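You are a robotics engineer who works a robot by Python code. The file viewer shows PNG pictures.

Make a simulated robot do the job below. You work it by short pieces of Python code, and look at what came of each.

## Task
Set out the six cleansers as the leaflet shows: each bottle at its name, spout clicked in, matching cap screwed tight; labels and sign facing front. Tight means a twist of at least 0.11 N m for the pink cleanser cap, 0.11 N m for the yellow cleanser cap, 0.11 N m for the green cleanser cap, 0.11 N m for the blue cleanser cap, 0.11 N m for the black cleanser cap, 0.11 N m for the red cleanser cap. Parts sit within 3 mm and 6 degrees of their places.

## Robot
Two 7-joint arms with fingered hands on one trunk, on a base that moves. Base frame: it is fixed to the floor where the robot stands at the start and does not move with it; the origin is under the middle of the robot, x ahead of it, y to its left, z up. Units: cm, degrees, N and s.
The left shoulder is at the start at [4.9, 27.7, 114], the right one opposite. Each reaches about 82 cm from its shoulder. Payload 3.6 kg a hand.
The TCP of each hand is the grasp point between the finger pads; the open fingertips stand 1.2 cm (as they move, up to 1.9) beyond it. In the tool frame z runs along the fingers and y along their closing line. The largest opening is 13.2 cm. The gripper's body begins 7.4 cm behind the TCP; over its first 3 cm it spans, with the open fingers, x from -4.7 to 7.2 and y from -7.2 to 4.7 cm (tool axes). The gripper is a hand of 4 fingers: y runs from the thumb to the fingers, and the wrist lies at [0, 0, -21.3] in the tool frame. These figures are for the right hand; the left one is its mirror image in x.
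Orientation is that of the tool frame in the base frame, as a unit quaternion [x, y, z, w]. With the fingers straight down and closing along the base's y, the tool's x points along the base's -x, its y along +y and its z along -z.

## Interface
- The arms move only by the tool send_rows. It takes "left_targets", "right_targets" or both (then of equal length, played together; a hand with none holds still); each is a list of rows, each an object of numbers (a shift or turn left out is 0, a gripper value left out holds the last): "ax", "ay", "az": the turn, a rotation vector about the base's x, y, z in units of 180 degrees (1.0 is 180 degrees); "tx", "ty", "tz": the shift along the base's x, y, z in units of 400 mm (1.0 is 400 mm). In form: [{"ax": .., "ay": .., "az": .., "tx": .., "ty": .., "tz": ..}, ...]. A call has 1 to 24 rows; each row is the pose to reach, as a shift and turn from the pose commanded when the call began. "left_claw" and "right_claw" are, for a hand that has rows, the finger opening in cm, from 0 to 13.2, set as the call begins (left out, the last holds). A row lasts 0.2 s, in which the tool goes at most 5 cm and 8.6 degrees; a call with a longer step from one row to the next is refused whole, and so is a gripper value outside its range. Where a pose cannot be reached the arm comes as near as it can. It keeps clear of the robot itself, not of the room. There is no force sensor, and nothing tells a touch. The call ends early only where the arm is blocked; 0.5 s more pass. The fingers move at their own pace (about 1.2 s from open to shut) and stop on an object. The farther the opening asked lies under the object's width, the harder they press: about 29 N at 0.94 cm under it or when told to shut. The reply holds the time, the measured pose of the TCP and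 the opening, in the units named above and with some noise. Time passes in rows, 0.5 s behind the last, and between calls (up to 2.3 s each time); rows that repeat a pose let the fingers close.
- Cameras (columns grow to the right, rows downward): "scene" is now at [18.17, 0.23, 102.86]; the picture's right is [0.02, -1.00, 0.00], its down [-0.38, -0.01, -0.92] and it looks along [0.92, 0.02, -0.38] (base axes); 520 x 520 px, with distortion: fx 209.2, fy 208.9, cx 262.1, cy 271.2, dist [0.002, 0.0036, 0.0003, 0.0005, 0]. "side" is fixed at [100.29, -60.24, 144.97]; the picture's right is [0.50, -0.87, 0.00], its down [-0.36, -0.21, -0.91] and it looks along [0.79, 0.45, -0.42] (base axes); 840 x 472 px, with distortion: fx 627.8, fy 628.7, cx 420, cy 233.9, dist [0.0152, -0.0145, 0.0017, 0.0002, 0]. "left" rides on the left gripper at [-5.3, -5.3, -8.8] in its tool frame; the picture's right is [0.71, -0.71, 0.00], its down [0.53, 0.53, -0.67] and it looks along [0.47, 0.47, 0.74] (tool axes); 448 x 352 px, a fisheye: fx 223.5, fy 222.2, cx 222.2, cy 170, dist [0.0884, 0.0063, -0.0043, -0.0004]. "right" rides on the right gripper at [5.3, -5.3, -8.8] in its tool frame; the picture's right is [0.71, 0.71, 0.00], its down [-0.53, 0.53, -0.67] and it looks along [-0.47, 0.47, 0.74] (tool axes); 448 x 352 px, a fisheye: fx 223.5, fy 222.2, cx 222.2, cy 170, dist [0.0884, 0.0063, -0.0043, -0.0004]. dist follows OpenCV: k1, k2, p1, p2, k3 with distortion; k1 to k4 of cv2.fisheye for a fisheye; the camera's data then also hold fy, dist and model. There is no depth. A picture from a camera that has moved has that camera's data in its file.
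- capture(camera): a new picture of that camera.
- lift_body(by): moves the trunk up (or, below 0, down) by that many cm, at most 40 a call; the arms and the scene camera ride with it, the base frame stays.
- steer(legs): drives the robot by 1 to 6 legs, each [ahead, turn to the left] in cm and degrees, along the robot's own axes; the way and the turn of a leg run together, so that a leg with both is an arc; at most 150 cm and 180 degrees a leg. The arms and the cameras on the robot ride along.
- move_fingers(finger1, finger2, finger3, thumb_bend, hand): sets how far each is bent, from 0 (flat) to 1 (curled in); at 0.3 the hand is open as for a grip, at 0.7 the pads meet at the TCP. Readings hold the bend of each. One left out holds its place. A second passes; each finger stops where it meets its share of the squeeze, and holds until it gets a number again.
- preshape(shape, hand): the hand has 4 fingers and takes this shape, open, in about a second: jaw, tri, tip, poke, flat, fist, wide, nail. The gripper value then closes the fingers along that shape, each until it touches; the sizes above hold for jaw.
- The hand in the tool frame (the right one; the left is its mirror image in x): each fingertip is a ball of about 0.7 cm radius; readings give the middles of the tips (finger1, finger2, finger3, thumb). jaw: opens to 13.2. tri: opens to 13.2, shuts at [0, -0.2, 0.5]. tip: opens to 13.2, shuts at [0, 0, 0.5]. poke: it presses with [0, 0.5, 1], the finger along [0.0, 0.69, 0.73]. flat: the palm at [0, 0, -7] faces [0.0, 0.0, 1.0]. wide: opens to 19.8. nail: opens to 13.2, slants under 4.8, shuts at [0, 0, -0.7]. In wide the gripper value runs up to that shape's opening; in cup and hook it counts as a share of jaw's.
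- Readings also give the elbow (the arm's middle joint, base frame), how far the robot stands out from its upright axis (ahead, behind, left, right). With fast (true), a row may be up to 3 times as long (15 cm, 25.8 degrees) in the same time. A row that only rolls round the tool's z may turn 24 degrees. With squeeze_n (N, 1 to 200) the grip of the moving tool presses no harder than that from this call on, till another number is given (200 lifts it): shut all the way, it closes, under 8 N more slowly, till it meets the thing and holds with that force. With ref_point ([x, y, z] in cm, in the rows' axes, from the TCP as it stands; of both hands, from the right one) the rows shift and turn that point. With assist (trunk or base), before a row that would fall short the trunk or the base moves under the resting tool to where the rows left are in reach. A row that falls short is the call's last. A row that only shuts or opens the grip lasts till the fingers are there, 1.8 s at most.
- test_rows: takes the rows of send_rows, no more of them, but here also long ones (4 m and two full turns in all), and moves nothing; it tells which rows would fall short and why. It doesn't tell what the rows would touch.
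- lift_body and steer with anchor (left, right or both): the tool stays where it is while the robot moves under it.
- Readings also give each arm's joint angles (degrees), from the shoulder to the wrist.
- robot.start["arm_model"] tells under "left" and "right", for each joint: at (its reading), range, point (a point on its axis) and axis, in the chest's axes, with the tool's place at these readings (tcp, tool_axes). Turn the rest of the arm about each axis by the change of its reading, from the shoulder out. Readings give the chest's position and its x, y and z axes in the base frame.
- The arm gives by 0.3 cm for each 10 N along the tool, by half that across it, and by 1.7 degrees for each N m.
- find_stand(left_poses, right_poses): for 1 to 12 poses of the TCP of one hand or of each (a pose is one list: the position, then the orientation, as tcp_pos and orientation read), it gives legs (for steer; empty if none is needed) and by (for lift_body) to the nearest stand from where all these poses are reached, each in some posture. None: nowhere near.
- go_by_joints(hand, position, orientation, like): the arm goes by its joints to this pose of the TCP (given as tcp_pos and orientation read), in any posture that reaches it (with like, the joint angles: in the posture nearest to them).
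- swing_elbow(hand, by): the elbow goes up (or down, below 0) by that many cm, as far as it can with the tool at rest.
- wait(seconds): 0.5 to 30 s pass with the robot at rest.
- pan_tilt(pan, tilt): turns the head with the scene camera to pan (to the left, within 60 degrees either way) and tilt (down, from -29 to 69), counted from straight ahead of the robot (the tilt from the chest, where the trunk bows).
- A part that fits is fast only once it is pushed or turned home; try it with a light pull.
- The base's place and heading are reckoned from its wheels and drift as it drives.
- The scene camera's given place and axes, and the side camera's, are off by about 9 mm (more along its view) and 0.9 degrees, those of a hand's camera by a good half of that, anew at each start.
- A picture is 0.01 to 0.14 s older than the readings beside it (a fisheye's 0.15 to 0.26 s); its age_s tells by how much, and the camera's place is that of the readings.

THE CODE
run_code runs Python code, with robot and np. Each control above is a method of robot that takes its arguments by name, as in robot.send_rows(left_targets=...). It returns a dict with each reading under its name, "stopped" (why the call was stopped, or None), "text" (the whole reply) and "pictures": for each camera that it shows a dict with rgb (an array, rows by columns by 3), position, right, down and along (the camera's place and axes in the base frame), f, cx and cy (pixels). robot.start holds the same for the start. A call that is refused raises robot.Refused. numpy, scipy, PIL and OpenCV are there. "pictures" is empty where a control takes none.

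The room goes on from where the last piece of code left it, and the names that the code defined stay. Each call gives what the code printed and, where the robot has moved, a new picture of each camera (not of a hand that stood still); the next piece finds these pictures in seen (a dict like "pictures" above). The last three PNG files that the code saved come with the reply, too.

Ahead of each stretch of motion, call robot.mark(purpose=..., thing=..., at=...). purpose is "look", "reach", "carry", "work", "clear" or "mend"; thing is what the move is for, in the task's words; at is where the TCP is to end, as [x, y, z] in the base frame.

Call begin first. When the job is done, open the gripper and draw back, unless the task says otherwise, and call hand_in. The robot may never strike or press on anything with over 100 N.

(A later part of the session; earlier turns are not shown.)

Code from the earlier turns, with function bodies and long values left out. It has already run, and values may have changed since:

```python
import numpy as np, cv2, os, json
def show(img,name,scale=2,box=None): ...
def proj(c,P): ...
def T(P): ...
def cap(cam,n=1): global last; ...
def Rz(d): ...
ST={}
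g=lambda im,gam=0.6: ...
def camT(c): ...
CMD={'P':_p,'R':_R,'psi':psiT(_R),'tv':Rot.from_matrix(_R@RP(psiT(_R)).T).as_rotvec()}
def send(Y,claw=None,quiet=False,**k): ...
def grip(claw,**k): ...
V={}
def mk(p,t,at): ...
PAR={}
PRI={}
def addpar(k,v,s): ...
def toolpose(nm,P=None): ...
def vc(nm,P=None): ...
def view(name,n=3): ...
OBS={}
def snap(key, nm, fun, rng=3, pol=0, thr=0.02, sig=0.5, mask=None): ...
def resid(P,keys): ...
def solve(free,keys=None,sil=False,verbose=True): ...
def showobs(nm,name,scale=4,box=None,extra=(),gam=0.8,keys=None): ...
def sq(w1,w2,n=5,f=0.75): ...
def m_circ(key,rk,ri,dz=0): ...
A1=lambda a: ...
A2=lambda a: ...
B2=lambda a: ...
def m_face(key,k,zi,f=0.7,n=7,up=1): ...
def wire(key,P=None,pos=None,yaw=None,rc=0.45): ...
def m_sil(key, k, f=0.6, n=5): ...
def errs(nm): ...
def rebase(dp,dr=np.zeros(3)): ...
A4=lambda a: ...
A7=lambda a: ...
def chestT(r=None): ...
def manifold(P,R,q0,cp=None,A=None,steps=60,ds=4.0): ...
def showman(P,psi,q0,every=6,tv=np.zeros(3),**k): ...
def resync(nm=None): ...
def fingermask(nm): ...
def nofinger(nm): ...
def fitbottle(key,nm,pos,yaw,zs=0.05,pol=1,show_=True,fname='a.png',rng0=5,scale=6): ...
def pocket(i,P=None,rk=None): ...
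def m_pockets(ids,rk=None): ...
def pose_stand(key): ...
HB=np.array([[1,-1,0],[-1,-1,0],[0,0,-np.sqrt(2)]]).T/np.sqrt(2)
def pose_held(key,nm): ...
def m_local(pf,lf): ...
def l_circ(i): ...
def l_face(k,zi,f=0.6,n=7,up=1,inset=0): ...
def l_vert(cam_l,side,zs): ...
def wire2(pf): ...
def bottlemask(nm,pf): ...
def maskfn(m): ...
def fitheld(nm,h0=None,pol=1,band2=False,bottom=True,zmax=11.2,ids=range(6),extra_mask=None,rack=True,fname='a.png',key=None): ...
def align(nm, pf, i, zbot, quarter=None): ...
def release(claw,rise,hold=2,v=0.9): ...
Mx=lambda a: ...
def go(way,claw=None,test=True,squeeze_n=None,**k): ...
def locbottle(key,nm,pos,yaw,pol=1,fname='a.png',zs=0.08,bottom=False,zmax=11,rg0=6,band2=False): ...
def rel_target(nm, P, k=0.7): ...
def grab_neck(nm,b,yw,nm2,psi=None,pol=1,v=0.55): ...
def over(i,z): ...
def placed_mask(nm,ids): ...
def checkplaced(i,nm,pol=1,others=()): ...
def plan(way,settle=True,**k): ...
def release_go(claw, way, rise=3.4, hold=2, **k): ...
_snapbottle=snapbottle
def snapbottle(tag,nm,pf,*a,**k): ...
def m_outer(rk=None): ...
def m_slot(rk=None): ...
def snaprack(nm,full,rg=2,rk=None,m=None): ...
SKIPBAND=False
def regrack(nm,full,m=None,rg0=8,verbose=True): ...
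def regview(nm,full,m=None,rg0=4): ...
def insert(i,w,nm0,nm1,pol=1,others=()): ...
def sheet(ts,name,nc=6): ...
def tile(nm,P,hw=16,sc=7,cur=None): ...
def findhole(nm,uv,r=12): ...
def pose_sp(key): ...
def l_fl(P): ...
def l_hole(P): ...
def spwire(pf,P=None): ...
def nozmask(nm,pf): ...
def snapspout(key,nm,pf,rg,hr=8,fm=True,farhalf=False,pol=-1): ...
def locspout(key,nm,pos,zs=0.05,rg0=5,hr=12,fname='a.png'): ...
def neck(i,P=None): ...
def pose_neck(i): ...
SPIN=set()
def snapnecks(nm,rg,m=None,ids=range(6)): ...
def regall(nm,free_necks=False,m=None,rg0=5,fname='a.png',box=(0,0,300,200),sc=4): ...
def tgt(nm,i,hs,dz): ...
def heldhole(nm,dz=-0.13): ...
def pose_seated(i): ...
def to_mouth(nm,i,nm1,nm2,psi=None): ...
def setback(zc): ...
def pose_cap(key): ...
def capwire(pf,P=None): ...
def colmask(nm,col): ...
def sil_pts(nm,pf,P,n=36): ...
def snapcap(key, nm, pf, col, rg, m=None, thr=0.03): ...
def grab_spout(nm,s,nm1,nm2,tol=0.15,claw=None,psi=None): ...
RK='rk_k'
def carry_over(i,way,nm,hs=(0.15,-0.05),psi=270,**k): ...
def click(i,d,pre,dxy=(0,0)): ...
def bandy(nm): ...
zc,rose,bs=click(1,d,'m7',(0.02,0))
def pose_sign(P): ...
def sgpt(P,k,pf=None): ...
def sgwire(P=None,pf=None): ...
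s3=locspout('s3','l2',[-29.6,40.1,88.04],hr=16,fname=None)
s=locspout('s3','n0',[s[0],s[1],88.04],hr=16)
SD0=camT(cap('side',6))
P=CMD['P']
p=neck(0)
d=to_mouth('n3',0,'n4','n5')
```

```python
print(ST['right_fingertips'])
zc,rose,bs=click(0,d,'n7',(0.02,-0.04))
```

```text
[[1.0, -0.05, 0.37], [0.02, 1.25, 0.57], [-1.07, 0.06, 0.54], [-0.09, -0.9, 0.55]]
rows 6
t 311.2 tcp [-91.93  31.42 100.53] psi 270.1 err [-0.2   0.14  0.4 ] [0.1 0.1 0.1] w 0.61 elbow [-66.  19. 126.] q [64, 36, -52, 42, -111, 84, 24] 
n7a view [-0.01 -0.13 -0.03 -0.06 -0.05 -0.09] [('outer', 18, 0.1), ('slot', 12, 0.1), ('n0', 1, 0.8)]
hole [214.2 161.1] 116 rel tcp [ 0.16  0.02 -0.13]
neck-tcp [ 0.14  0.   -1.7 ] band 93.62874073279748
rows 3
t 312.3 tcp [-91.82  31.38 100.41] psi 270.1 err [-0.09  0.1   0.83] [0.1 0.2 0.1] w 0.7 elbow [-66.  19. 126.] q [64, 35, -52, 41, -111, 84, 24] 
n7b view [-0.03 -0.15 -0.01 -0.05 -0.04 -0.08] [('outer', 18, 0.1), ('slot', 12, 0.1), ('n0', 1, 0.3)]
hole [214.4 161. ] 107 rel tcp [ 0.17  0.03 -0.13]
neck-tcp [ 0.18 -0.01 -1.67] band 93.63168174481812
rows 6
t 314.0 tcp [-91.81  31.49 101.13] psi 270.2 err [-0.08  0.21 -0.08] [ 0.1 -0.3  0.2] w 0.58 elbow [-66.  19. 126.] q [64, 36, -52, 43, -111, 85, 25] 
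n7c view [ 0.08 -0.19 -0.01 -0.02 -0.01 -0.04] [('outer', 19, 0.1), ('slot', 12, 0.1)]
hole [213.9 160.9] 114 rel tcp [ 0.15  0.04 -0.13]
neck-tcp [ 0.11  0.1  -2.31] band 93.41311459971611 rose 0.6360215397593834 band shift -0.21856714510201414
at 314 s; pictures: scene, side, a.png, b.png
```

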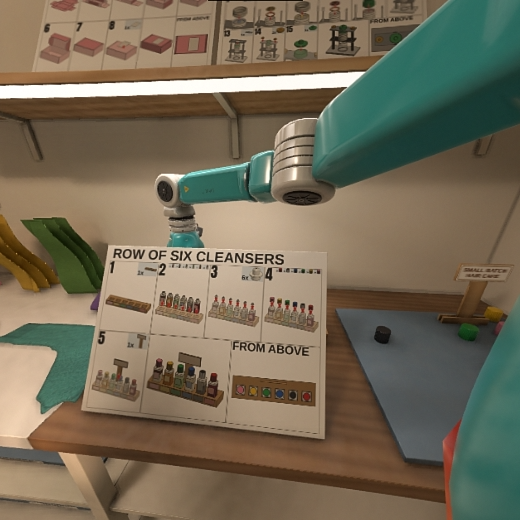

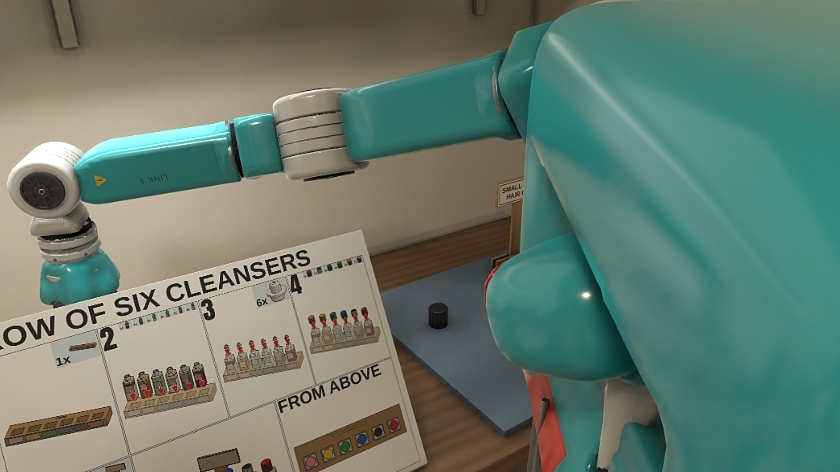

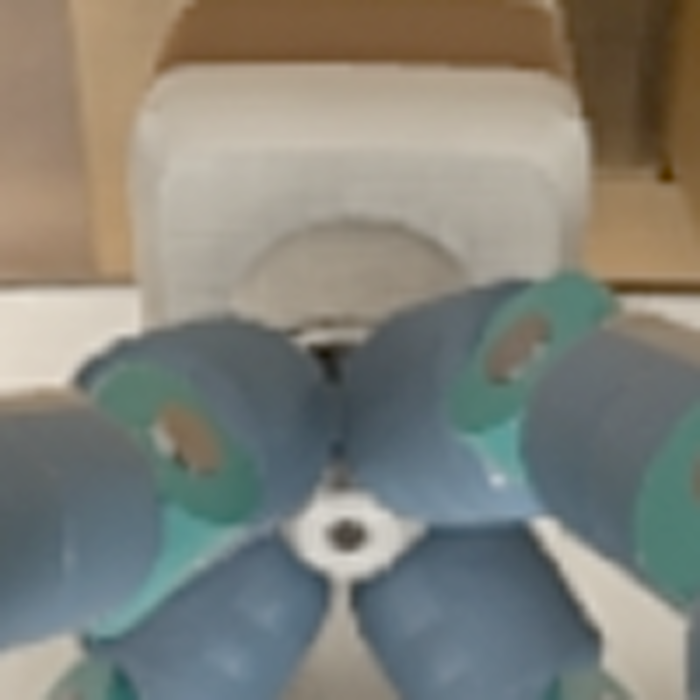

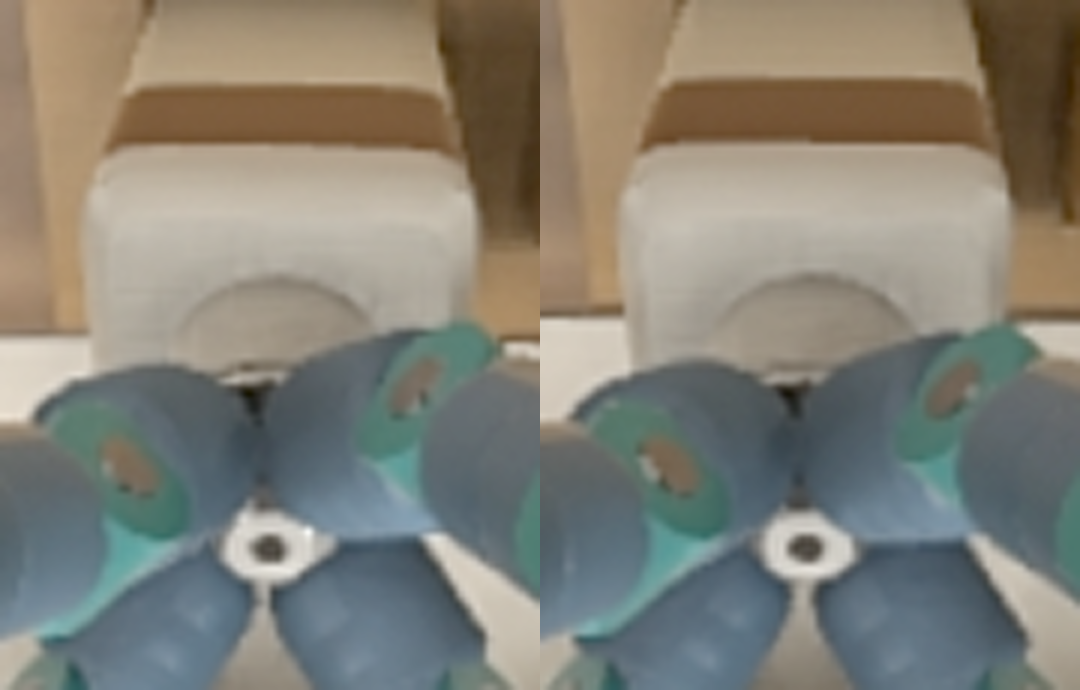

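```python
setback(zc); SPIN.add(0)
c0=np.array([-42.6,29.55,90.25]); mk('reach','black cleanser cap',(c0[0],c0[1],90.1))
release_go(5.2,[(-80,31.3,103.6,270),(-55,30.6,103,270),(c0[0]-2.5,c0[1]+0.2,96.5,270),(c0[0],c0[1],93.4,270)],v=3.5,rise=2.8)
view('o0')
def loccap(col,nm,pos,zs=0.04,fname='a.png',rg0=10):
    key='c'+col; addpar(key,pos,[1,1,zs])
    for rg in (rg0,5,2.5,1.5): snapcap(col,nm,pose_cap(key),col,rg); solve([key],[(nm,col+'.s')],verbose=False)
    r=resid(PAR,[(nm,col+'.s')])[0]; print(key,PAR[key],len(r),'rms',round(float(np.sqrt(np.mean(r**2)))*0.6,2))
    if fname:
        uv=proj(vc(nm),PAR[key]-[0,0,1.2]); showobs(nm,fname,8,(uv[0]-55,uv[1]-50,uv[0]+55,uv[1]+50),extra=[(proj(vc(nm),q),k) for q,k in capwire(pose_cap(key))[1:]],gam=0.55,keys=[col+'.s'])
    return PAR[key].copy()
c=loccap('black','o0',c0)
```

```text
rows 2
t 315.1 tcp [-91.74  31.45 100.63] psi 270.2 err [-0.01  0.17  0.14] [ 0.1 -0.3  0.2] w 0.57 elbow [-66.  19. 126.] q [64, 36, -52, 42, -111, 85, 24] 
rows 22
t 320.8 tcp [-42.64  29.75  93.43] psi 270.2 err [-0.04  0.2   0.03] [ 0.1 -0.3  0.2] w 5.18 elbow [-31.  19. 139.] q [-10, 104, -46, 104, -86, 33, 13] 
cblack [-42.52  29.53  90.22] 38 rms 0.43
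at 321 s; pictures: scene, right, side, a.png
```

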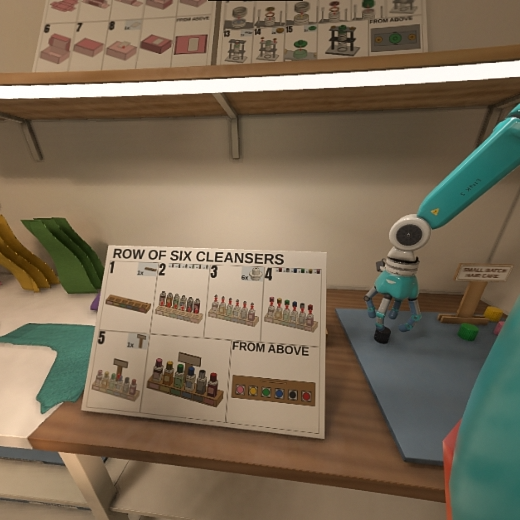

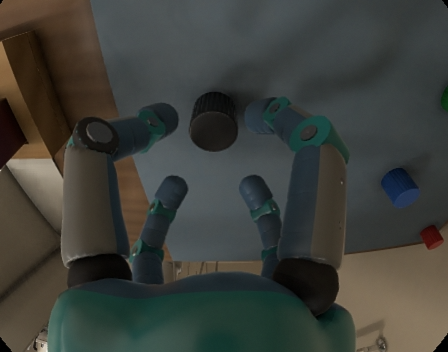

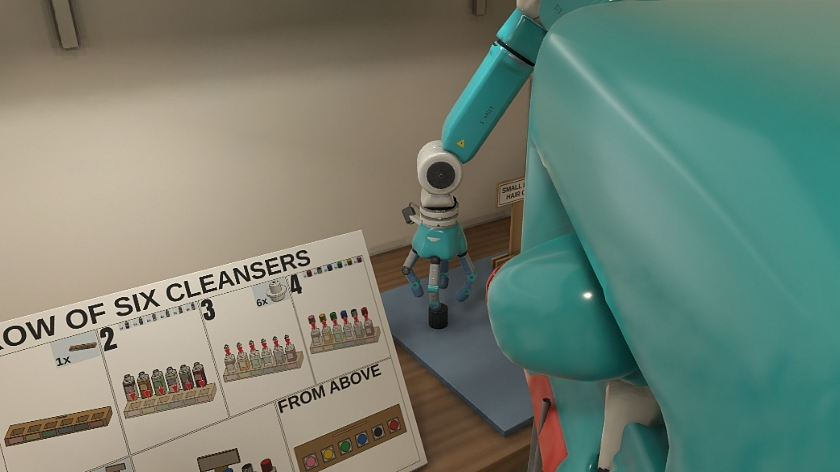

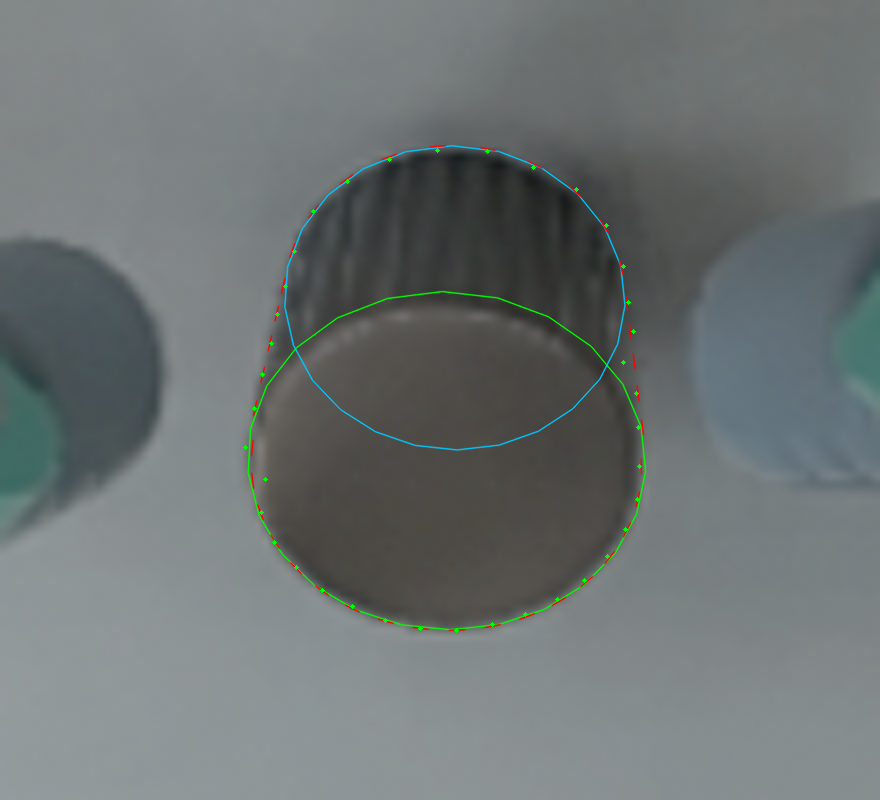

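```python
def grab_cap(col,nm,c,nm1,nm2,tol=0.15,dz=-0.18,sq=12):
    psi=CMD['psi']; tv=CMD['tv']
    t=rel_target(nm,[c[0],c[1],c[2]+dz]); go([(t[0],t[1],t[2]+1.7,psi,tv),(t[0],t[1],t[2],psi,tv)],v=0.7,w=3)
    view(nm1); c2=loccap(col,nm1,c,zs=0.08,fname='b.png',rg0=6); d=c2-toolpose(nm1)[0]+[0,0,dz]; print('cap-tcp',d)
    if np.abs(d).max()>0.6: raise RuntimeError('off')
    if np.abs(d).max()>tol: send(np.array([np.r_[CMD['P']+d*[1.1,1.1,1],psi,tv]]))
    grip(0,squeeze_n=sq); print(ST['right_fingertips'])
    view(nm2,5); show(g(V[nm2]['rgb'],0.55),'a.png',8,(150,85,280,205))
grab_cap('black','o0',c,'o1','o2')
```

```text
rows 8
t 322.4 tcp [-42.58  29.64  90.18] psi 270.2 err [-0.03  0.11  0.13] [ 0.2 -0.3  0.2] w 5.18 elbow [-30.  19. 135.] q [-9, 97, -47, 100, -91, 34, 15] 
cblack [-42.8   29.61  90.13] 32 rms 0.37
cap-tcp [-0.11 -0.   -0.03]
t 323.9 tcp [-42.58  29.6   90.18] psi 270.2 err [-0.03  0.08  0.13] [ 0.1 -0.3  0.2] w 2.7 elbow [-30.  19. 135.] q [-9, 97, -47, 100, -91, 34, 15] 
[[1.9, 0.01, 0.48], [-0.03, 2.07, 0.55], [-2.14, 0.05, 0.44], [0.07, -1.97, 0.48]]
at 324 s; pictures: scene, right, side, b.png, a.png
```

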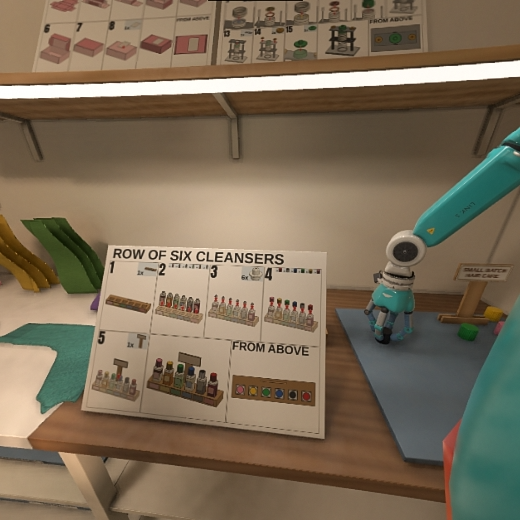

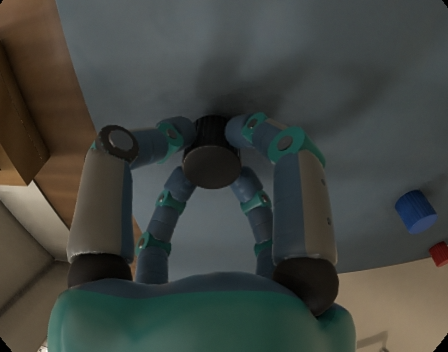

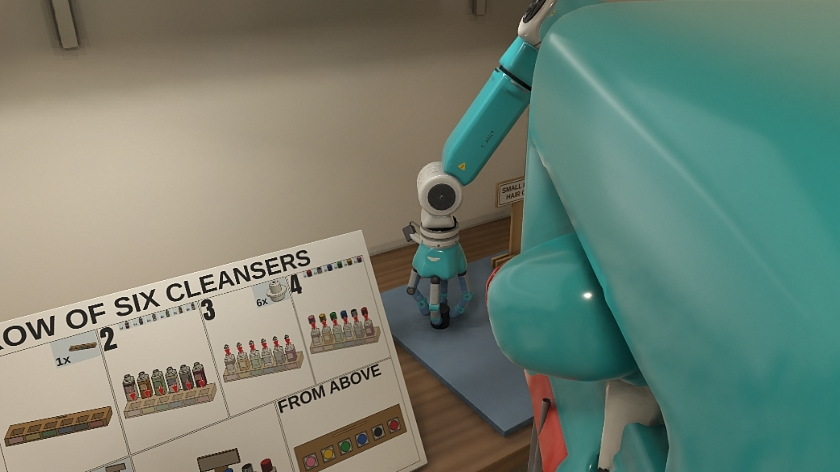

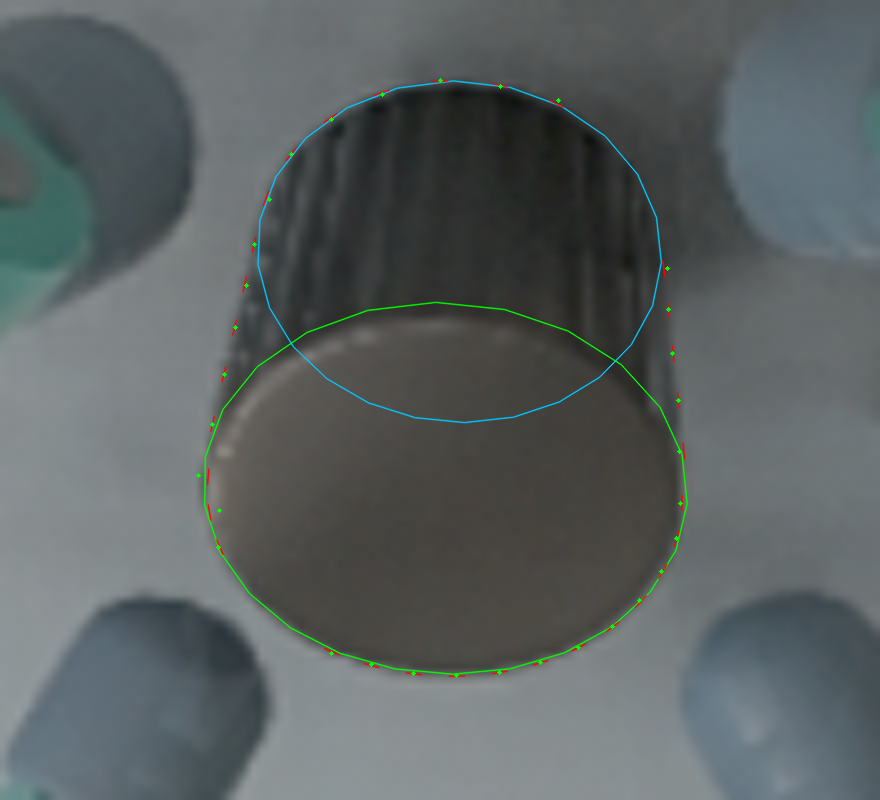

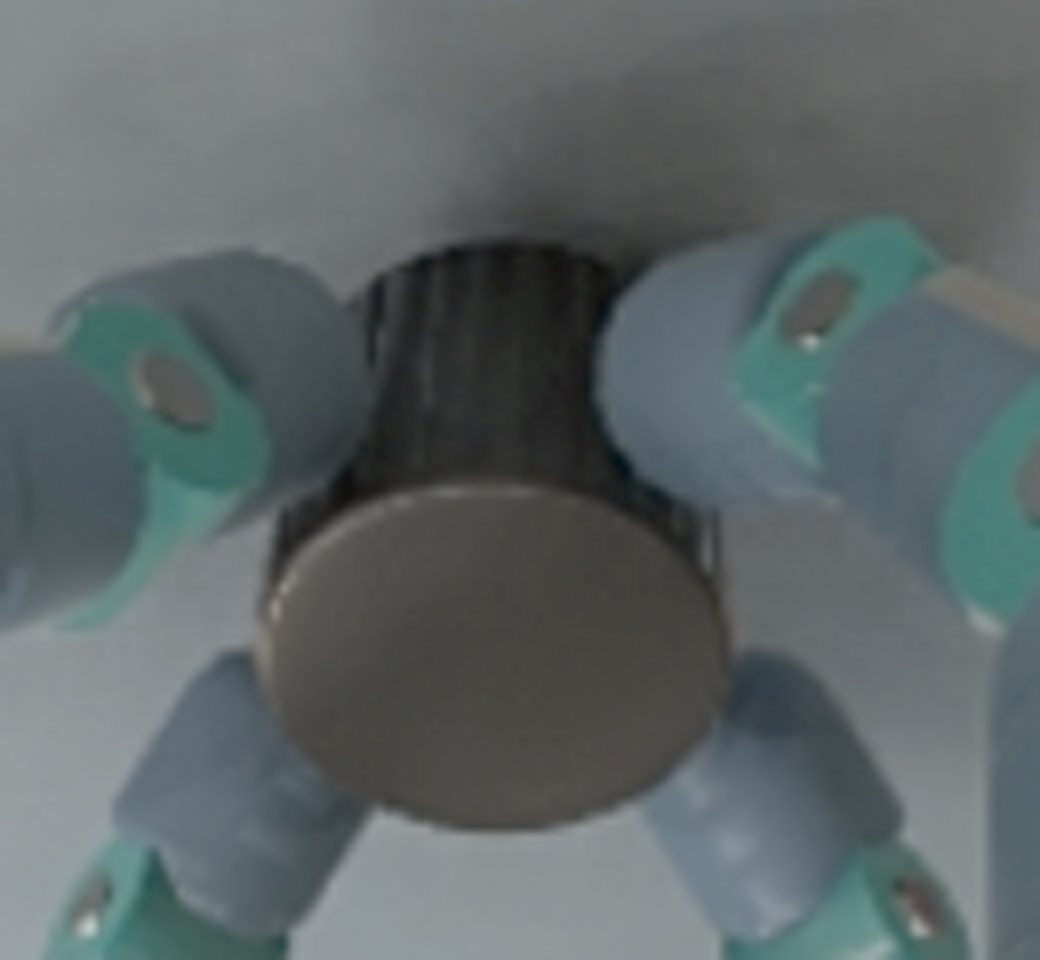

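```python
print(HB)
P=CMD['P']; p=neck(4); mk('carry','black cleanser cap',(p[0],p[1],100.6))
go([(P[0],P[1],P[2]+2.2,270),(P[0]-1,P[1]+0.1,96,270),(-50,30.5,103.5,270),(-59,31,105.6,270),(p[0]+1.5,p[1],105.0,270),(p[0],p[1],104.0,270)],v=3.3,vs=0.7)
view('o3',5); show(g(V['o3']['rgb'],0.7),'a.png',6,(120,40,320,200))
```

```text
[[ 0.71 -0.71  0.  ]
 [-0.71 -0.71  0.  ]
 [ 0.    0.   -1.  ]]
rows 15
t 327.4 tcp [-66.83  31.18 103.99] psi 270.1 err [-0.04  0.21 -0.01] [ 0.1 -0.3  0.1] w 2.56 elbow [-39.  23. 129.] q [27, 79, -34, 101, -100, 84, 34]
at 327 s; pictures: scene, right, side, a.png
```

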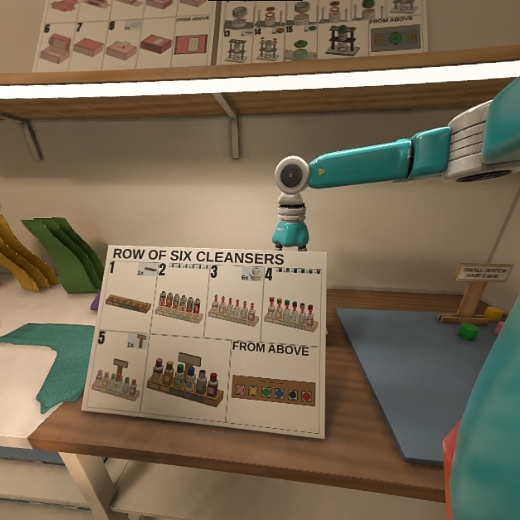

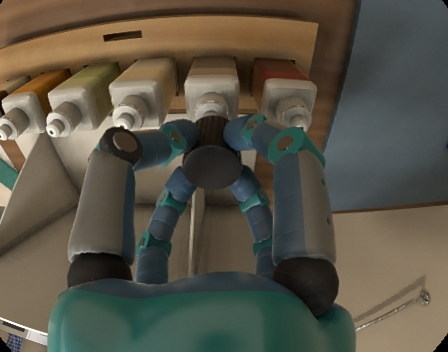

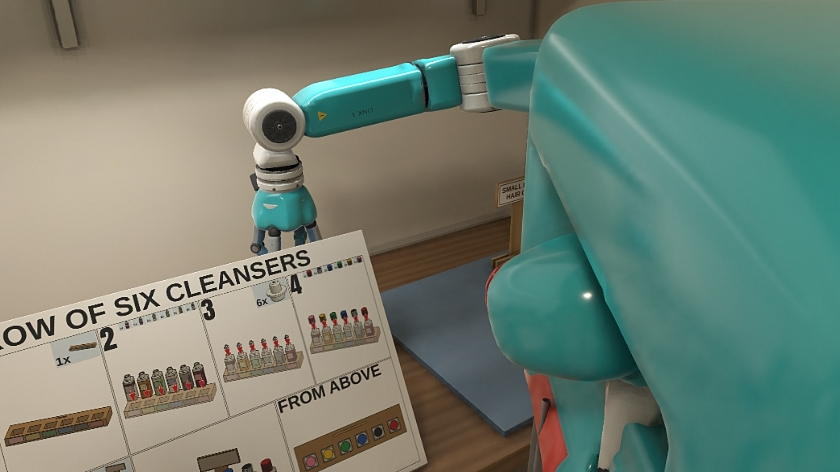

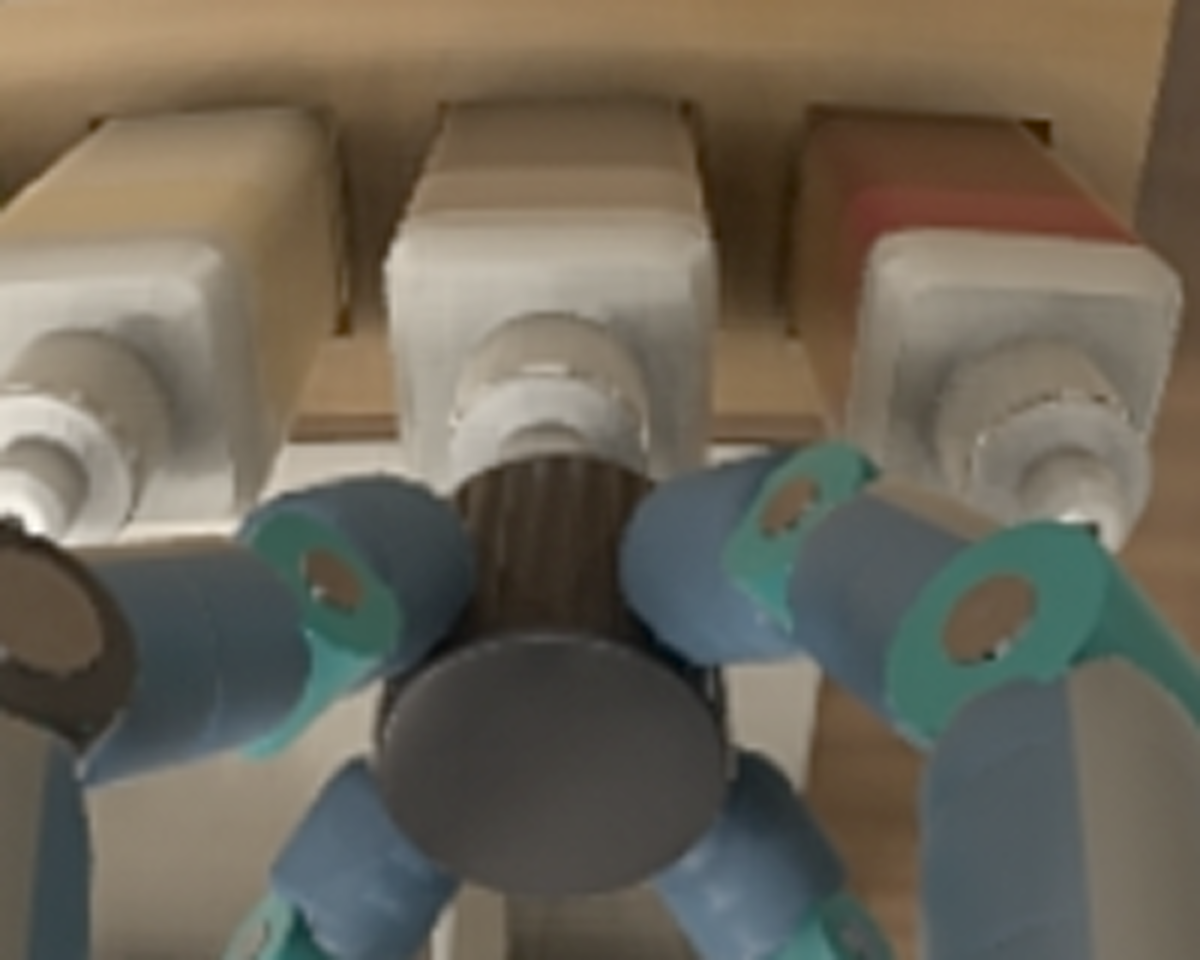

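```python
def fitcap(nm,h0=None,fname=None,bottom=True,rg0=3,st=1.5):
    key='h_'+nm; addpar(key,[0,0,0.18,0,0,0] if h0 is None else h0,[.4,.4,.25,st,st,0.01]); pf=pose_held(key,nm)
    p,R=pf(PAR); cl=R.T@(vc(nm)['position']-p); a0=np.arctan2(cl[1],cl[0])
    def arc(deg,kind):
        ang=a0+np.radians(deg); O=np.c_[np.cos(ang),np.sin(ang),0*ang]; Tn=np.c_[-np.sin(ang),np.cos(ang),0*ang]
        def lf(P):
            d=P['capd']; r,z={'t':(d[0]-0.04,0.04),'n':(d[0]-0.08,0.02),'b':(d[0],d[1])}[kind]; return O*r-[0,0,z],O,Tn
        return m_local(pf,lf)
    for rg in (rg0,2,1.5):
        snap('ct',nm,arc(np.r_[np.linspace(84,276,21)],'t'),rg,0,thr=0.012,sig=0.5)
        snap('cn',nm,arc(np.linspace(-50,50,9),'n'),rg,0,thr=0.008,sig=1.0)
        if bottom: snap('cb',nm,arc(np.linspace(-32,32,9),'b'),rg,0,thr=0.012,sig=0.4)
        ks=[(nm,k) for k in (['ct','cn']+(['cb'] if bottom else []))]; solve([key],ks,verbose=False)
    print(key,PAR[key],[(k[1],len(r),round(float(np.sqrt(np.mean(r**2)))*OBS[k][4],1)) for k,r in zip(ks,resid(PAR,ks)) if len(r)])
    if fname: showobs(nm,fname,7,(135,55,290,200),gam=0.6)
    return pf
def capmask(nm,pf):
    m=np.zeros((352,448),np.uint8); uv=proj(vc(nm),np.concatenate([q for q,k in capwire(pf)])); cv2.fillConvexPoly(m,cv2.convexHull(uv.round().astype(np.int32)),1); return cv2.dilate(m,np.ones((5,5),np.uint8))
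for i in range(6): addpar('Y%d'%i,[0],[1.5])
def pose_bot(i): return lambda P:(neck(i,P),Rz(270+P[RK][2]+P['Y%d'%i][0]))
print(SKIPBAND)
pf=fitcap('o2'); pf=fitcap('o3'); regall('o3',m=capmask('o3',pf),fname=None)
showobs('o3','a.png',7,(135,55,290,200),gam=0.6,extra=[(proj(vc('o3'),q),k+1) for q,k in spwire(pose_seated(4))[:1]]+[(proj(vc('o3'),x),2) for x in wire2(pose_bot(4))[:4]])
p,R=pf(PAR); print('cap bottom - neck',p-R@[0,0,PAR['capd'][1]]-neck(4),'top',p-neck(4))
```

```text
False
h_o2 [-0.17 -0.    0.28 -0.17  0.41 -0.  ] [('ct', 20, 0.5), ('cn', 8, 0.2), ('cb', 8, 0.1)]
h_o3 [ 0.29 -0.05  0.71  0.87  0.89  0.  ] [('ct', 20, 0.5), ('cn', 5, 0.9), ('cb', 9, 1.0)]
o3 view [ 0.13 -0.07  0.12 -0.   -0.03 -0.07] [('outer', 19, 0.2), ('slot', 12, 0.1)]
cap bottom - neck [0.12 0.11 2.74] top [0.15 0.16 5.89]
at 327 s; pictures: a.png
```

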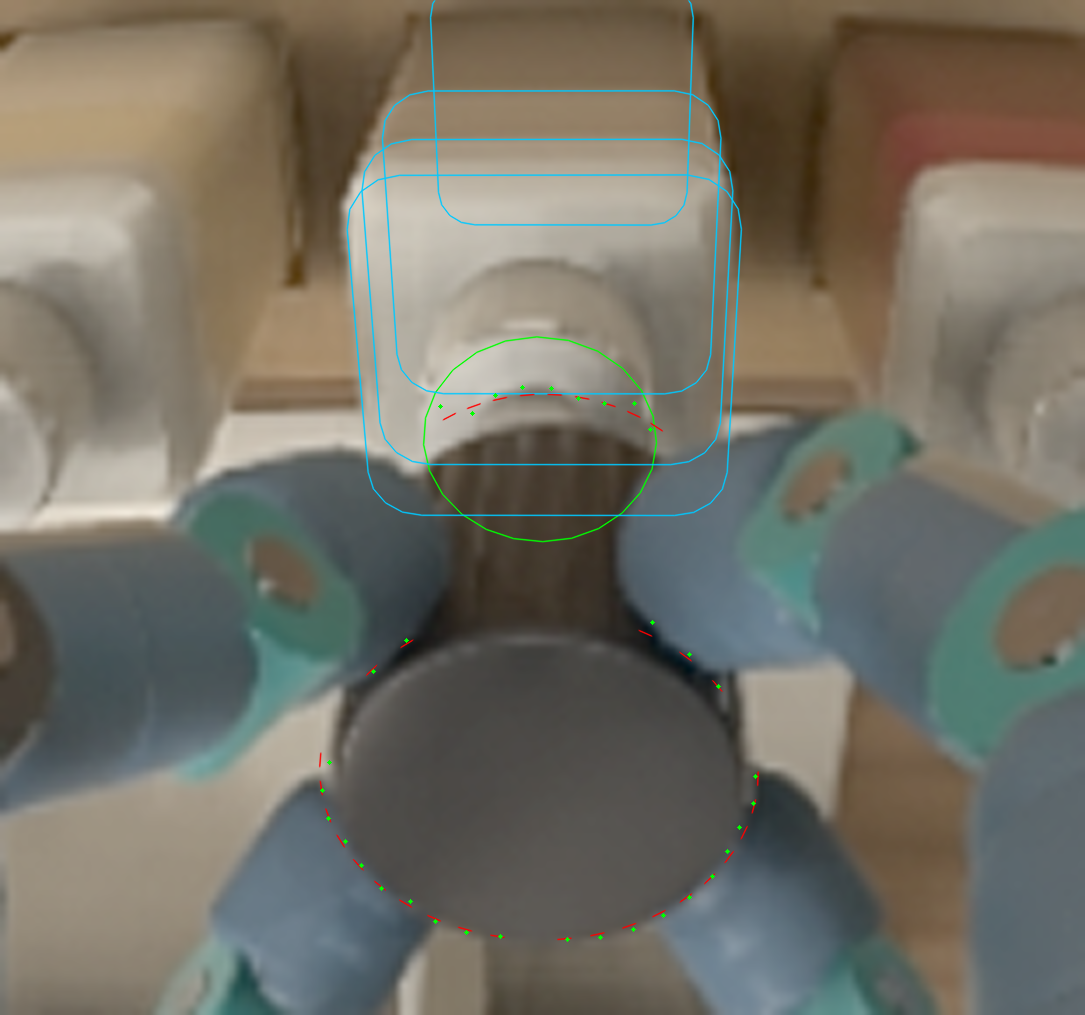

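```python
def tipcentre(nm):
    f=np.array(V[nm]['st']['right_fingertips']); return (HB.T@np.array([(f[0,0]+f[2,0])/2,(f[1,1]+f[3,1])/2,0]))[:2]
def fitcap(nm,z0=0.22,fname=None,bottom=True,rg0=4,st=1.5,h0=None):
    key='h_'+nm; addpar(key,np.r_[tipcentre(nm),z0,0,0,0] if h0 is None else h0,[.09,.12,.2,st,st,0.01]); pf=pose_held(key,nm)
    p,R=pf(PAR); cl=R.T@(vc(nm)['position']-p); a0=np.arctan2(cl[1],cl[0])
    def arc(deg,kind):
        ang=a0+np.radians(deg); O=np.c_[np.cos(ang),np.sin(ang),0*ang]; Tn=np.c_[-np.sin(ang),np.cos(ang),0*ang]
        def lf(P):
            d=P['capd']; r,z={'t':(d[0]-0.05,0.04),'n':(d[0]-0.08,0.02),'b':(d[0],d[1])}[kind]; return O*r-[0,0,z],O,Tn
        return m_local(pf,lf)
    for it,rg in enumerate((rg0,2.5,2,1.5)):
        snap('ct',nm,arc(np.r_[np.linspace(95,265,21)],'t'),rg,0,thr=0.012,sig=0.5); ks=['ct']
        if it>0: snap('cn',nm,arc(np.linspace(-40,40,9),'n'),min(rg,2),0,thr=0.008,sig=1.0); ks+=['cn']
        if bottom and it>0: snap('cb',nm,arc(np.linspace(-30,30,9),'b'),rg,0,thr=0.012,sig=0.4); ks+=['cb']
        ks=[(nm,k) for k in ks]; solve([key],ks,verbose=False)
    print(key,PAR[key][:5],'tips',tipcentre(nm),[(k[1],len(r),round(float(np.sqrt(np.mean(r**2)))*OBS[k][4],1)) for k,r in zip(ks,resid(PAR,ks)) if len(r)])
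    if fname: showobs(nm,fname,7,(135,55,290,200),gam=0.6)
    return pf
def fitbot(nm,i,m=None,pol=1):
    PRI['N%d'%i][1][:]=[.12,.12,.03]
    for rg in (3,2,1.5):
        _snapbottle('t',nm,pose_bot(i),rg,pol=pol,bottom=False,zmax=8.5,outer=False); del OBS[(nm,'t.i')]
        ks=[k for k in OBS if k[0]==nm and k[1].startswith('t.')]; solve(['N%d'%i,'Y%d'%i],ks,verbose=False)
    print('N',i,PAR['N%d'%i],PAR['Y%d'%i],[(k[1],len(r),round(float(np.sqrt(np.mean(r**2)))*OBS[k][4],1)) for k,r in zip(ks,resid(PAR,ks)) if len(r)])
fitcap('o2'); pf=fitcap('o3'); regall('o3',m=capmask('o3',pf),fname=None); fitbot('o3',4)
showobs('o3','a.png',7,(135,55,290,200),gam=0.6,extra=[(proj(vc('o3'),q),k+1) for q,k in spwire(pose_seated(4))[:3:2]])
def capoff(pf,i):
    p,R=pf(PAR); b=p-R@[0,0,PAR['capd'][1]]-neck(i); print('cap bottom - neck',b,'top',p-neck(i)); return b
b=capoff(pf,4)
```

```text
h_o2 [-0.15  0.    0.31 -0.4   0.47] tips [-0.12  0.05] [('ct', 19, 0.1), ('cn', 9, 0.2), ('cb', 8, 0.1)]
h_o3 [-0.16 -0.    0.34 -0.28  0.96] tips [-0.12  0.05] [('ct', 20, 0.3), ('cn', 9, 0.1), ('cb', 9, 0.1)]
o3 view [ 0.13 -0.07  0.12 -0.   -0.03 -0.07] [('outer', 19, 0.2), ('slot', 12, 0.1)]
N 4 [-0.07  0.    0.01] [0.05] [('t.b2', 7, 0.1), ('t.v-1', 12, 0.1), ('t.v1', 12, 0.3)]
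cap bottom - neck [ 0.21 -0.34  2.37] top [ 0.18 -0.29  5.51]
at 327 s; pictures: a.png
```

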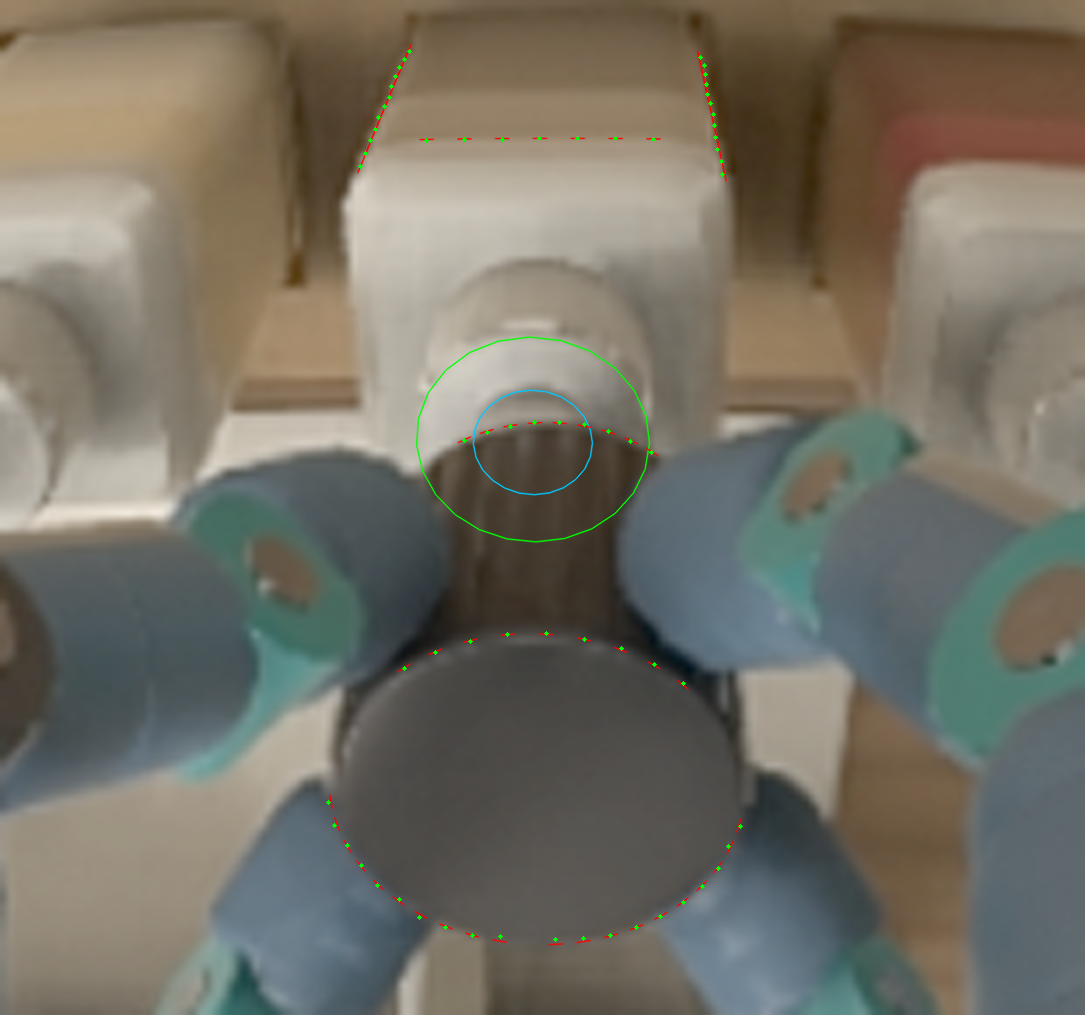

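```python
def capview(nm,i,h0=None,fname='a.png',bot=True):
    view(nm,4); pf=fitcap(nm,h0=h0); regall(nm,m=capmask(nm,pf),fname=None)
    if bot: fitbot(nm,i)
    if fname: showobs(nm,fname,7,(135,55,290,200),gam=0.6)
    return pf,capoff(pf,i)
P=CMD['P']; t=P-b+[0,0,0.6]
go([(t[0],t[1],t[2]+0.8,270),(t[0],t[1],t[2],270)],v=0.5,w=2)
pf,b=capview('o4',4)
```

```text
rows 6
t 329.1 tcp [-66.99  31.41 102.18] psi 270.2 err [ 0.    0.09 -0.05] [ 0.1 -0.3  0.2] w 2.56 elbow [-40.  23. 128.] q [27, 77, -35, 99, -101, 82, 33] 
h_o4 [-0.17 -0.01  0.32 -0.26  0.33] tips [-0.12  0.05] [('ct', 21, 0.3), ('cn', 9, 0.2), ('cb', 9, 0.1)]
o4 view [ 0.17 -0.19  0.09 -0.02 -0.03 -0.12] [('outer', 18, 0.1), ('slot', 12, 0.1)]
N 4 [-0.07 -0.01  0.02] [0.3] [('t.b2', 7, 0.2), ('t.v-1', 12, 0.2), ('t.v1', 12, 0.3)]
cap bottom - neck [-0.05  0.06  0.5 ] top [-0.08  0.07  3.64]
at 329 s; pictures: scene, right, side, a.png
```

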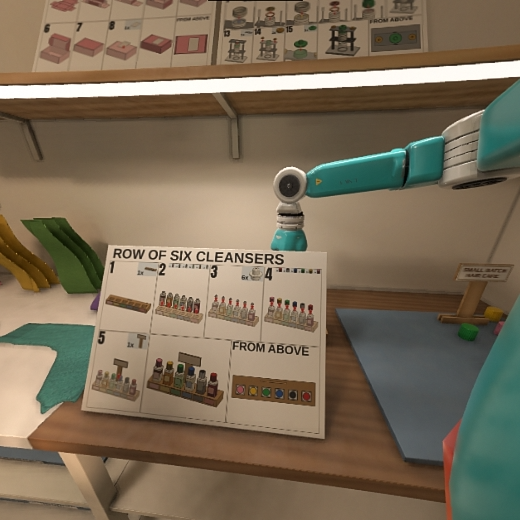

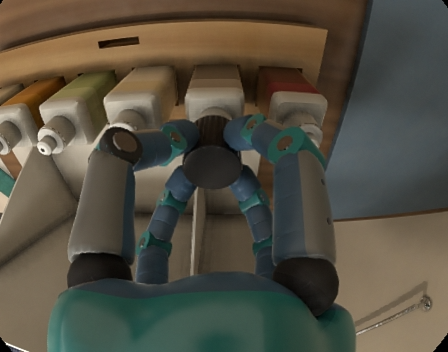

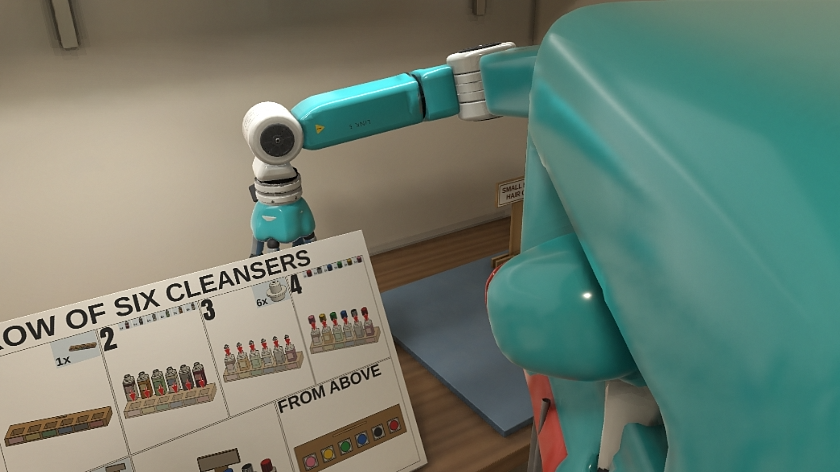

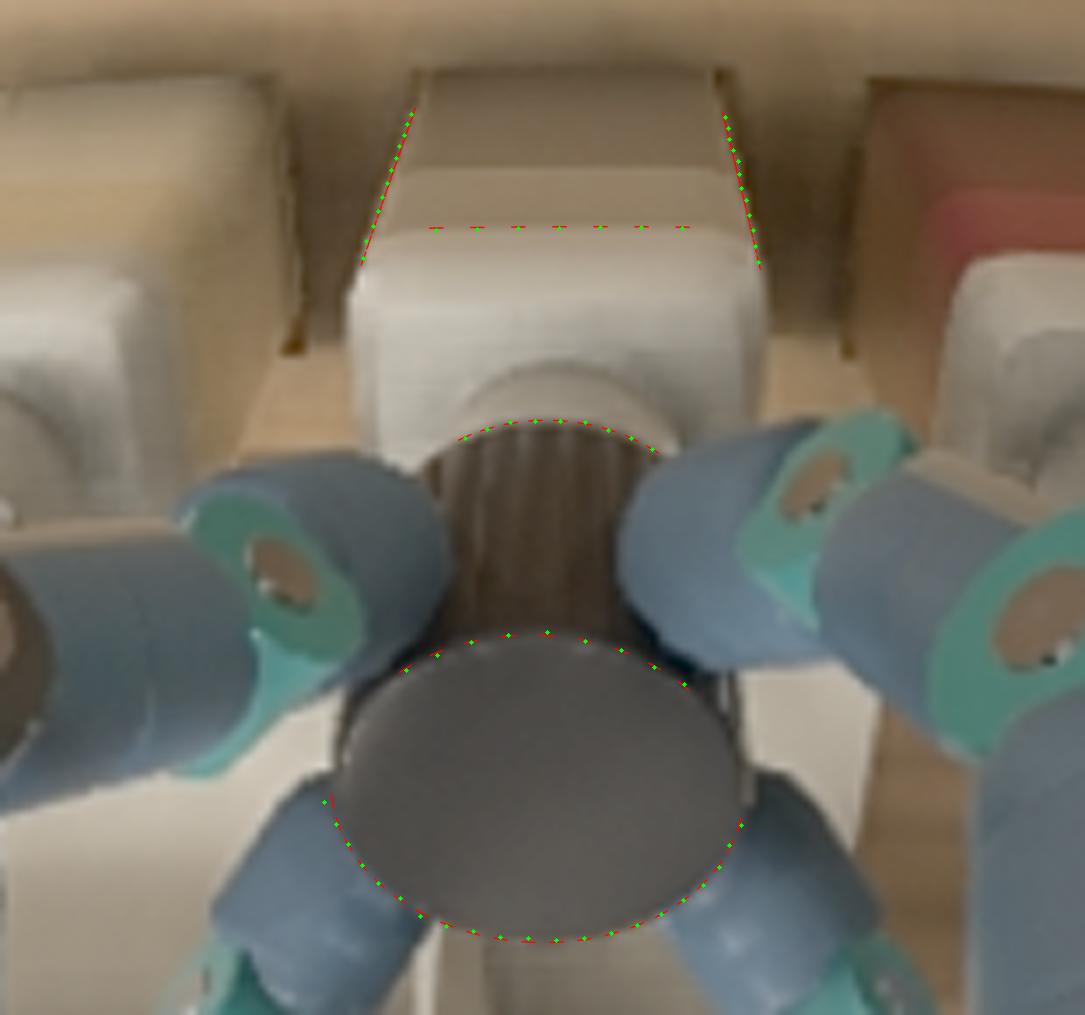

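```python
P=CMD['P']; go([(P[0]+0.05,P[1]-0.05,P[2]-0.15,270),(P[0]+0.05,P[1]-0.05,P[2]-1.3,270)],v=0.35,w=2)
pf,b=capview('o5',4)
```

```text
rows 6
t 330.8 tcp [-67.08  31.45 100.85] psi 270.2 err [-0.14  0.19 -0.08] [ 0.1 -0.3  0.2] w 2.57 elbow [-40.  23. 128.] q [26, 76, -36, 98, -103, 81, 33] 
h_o5 [-0.16 -0.    0.33 -0.31  0.79] tips [-0.12  0.05] [('ct', 21, 0.3), ('cn', 9, 0.1), ('cb', 9, 0.1)]
o5 view [ 0.1  -0.11  0.04 -0.01 -0.01 -0.01] [('outer', 17, 0.1), ('slot', 12, 0.1)]
N 4 [-0.07 -0.02  0.02] [-0.3] [('t.b2', 7, 0.2), ('t.v-1', 12, 0.2), ('t.v1', 12, 0.2)]
cap bottom - neck [-0.01  0.03 -0.8 ] top [-0.04  0.07  2.34]
at 331 s; pictures: scene, right, side, a.png
```

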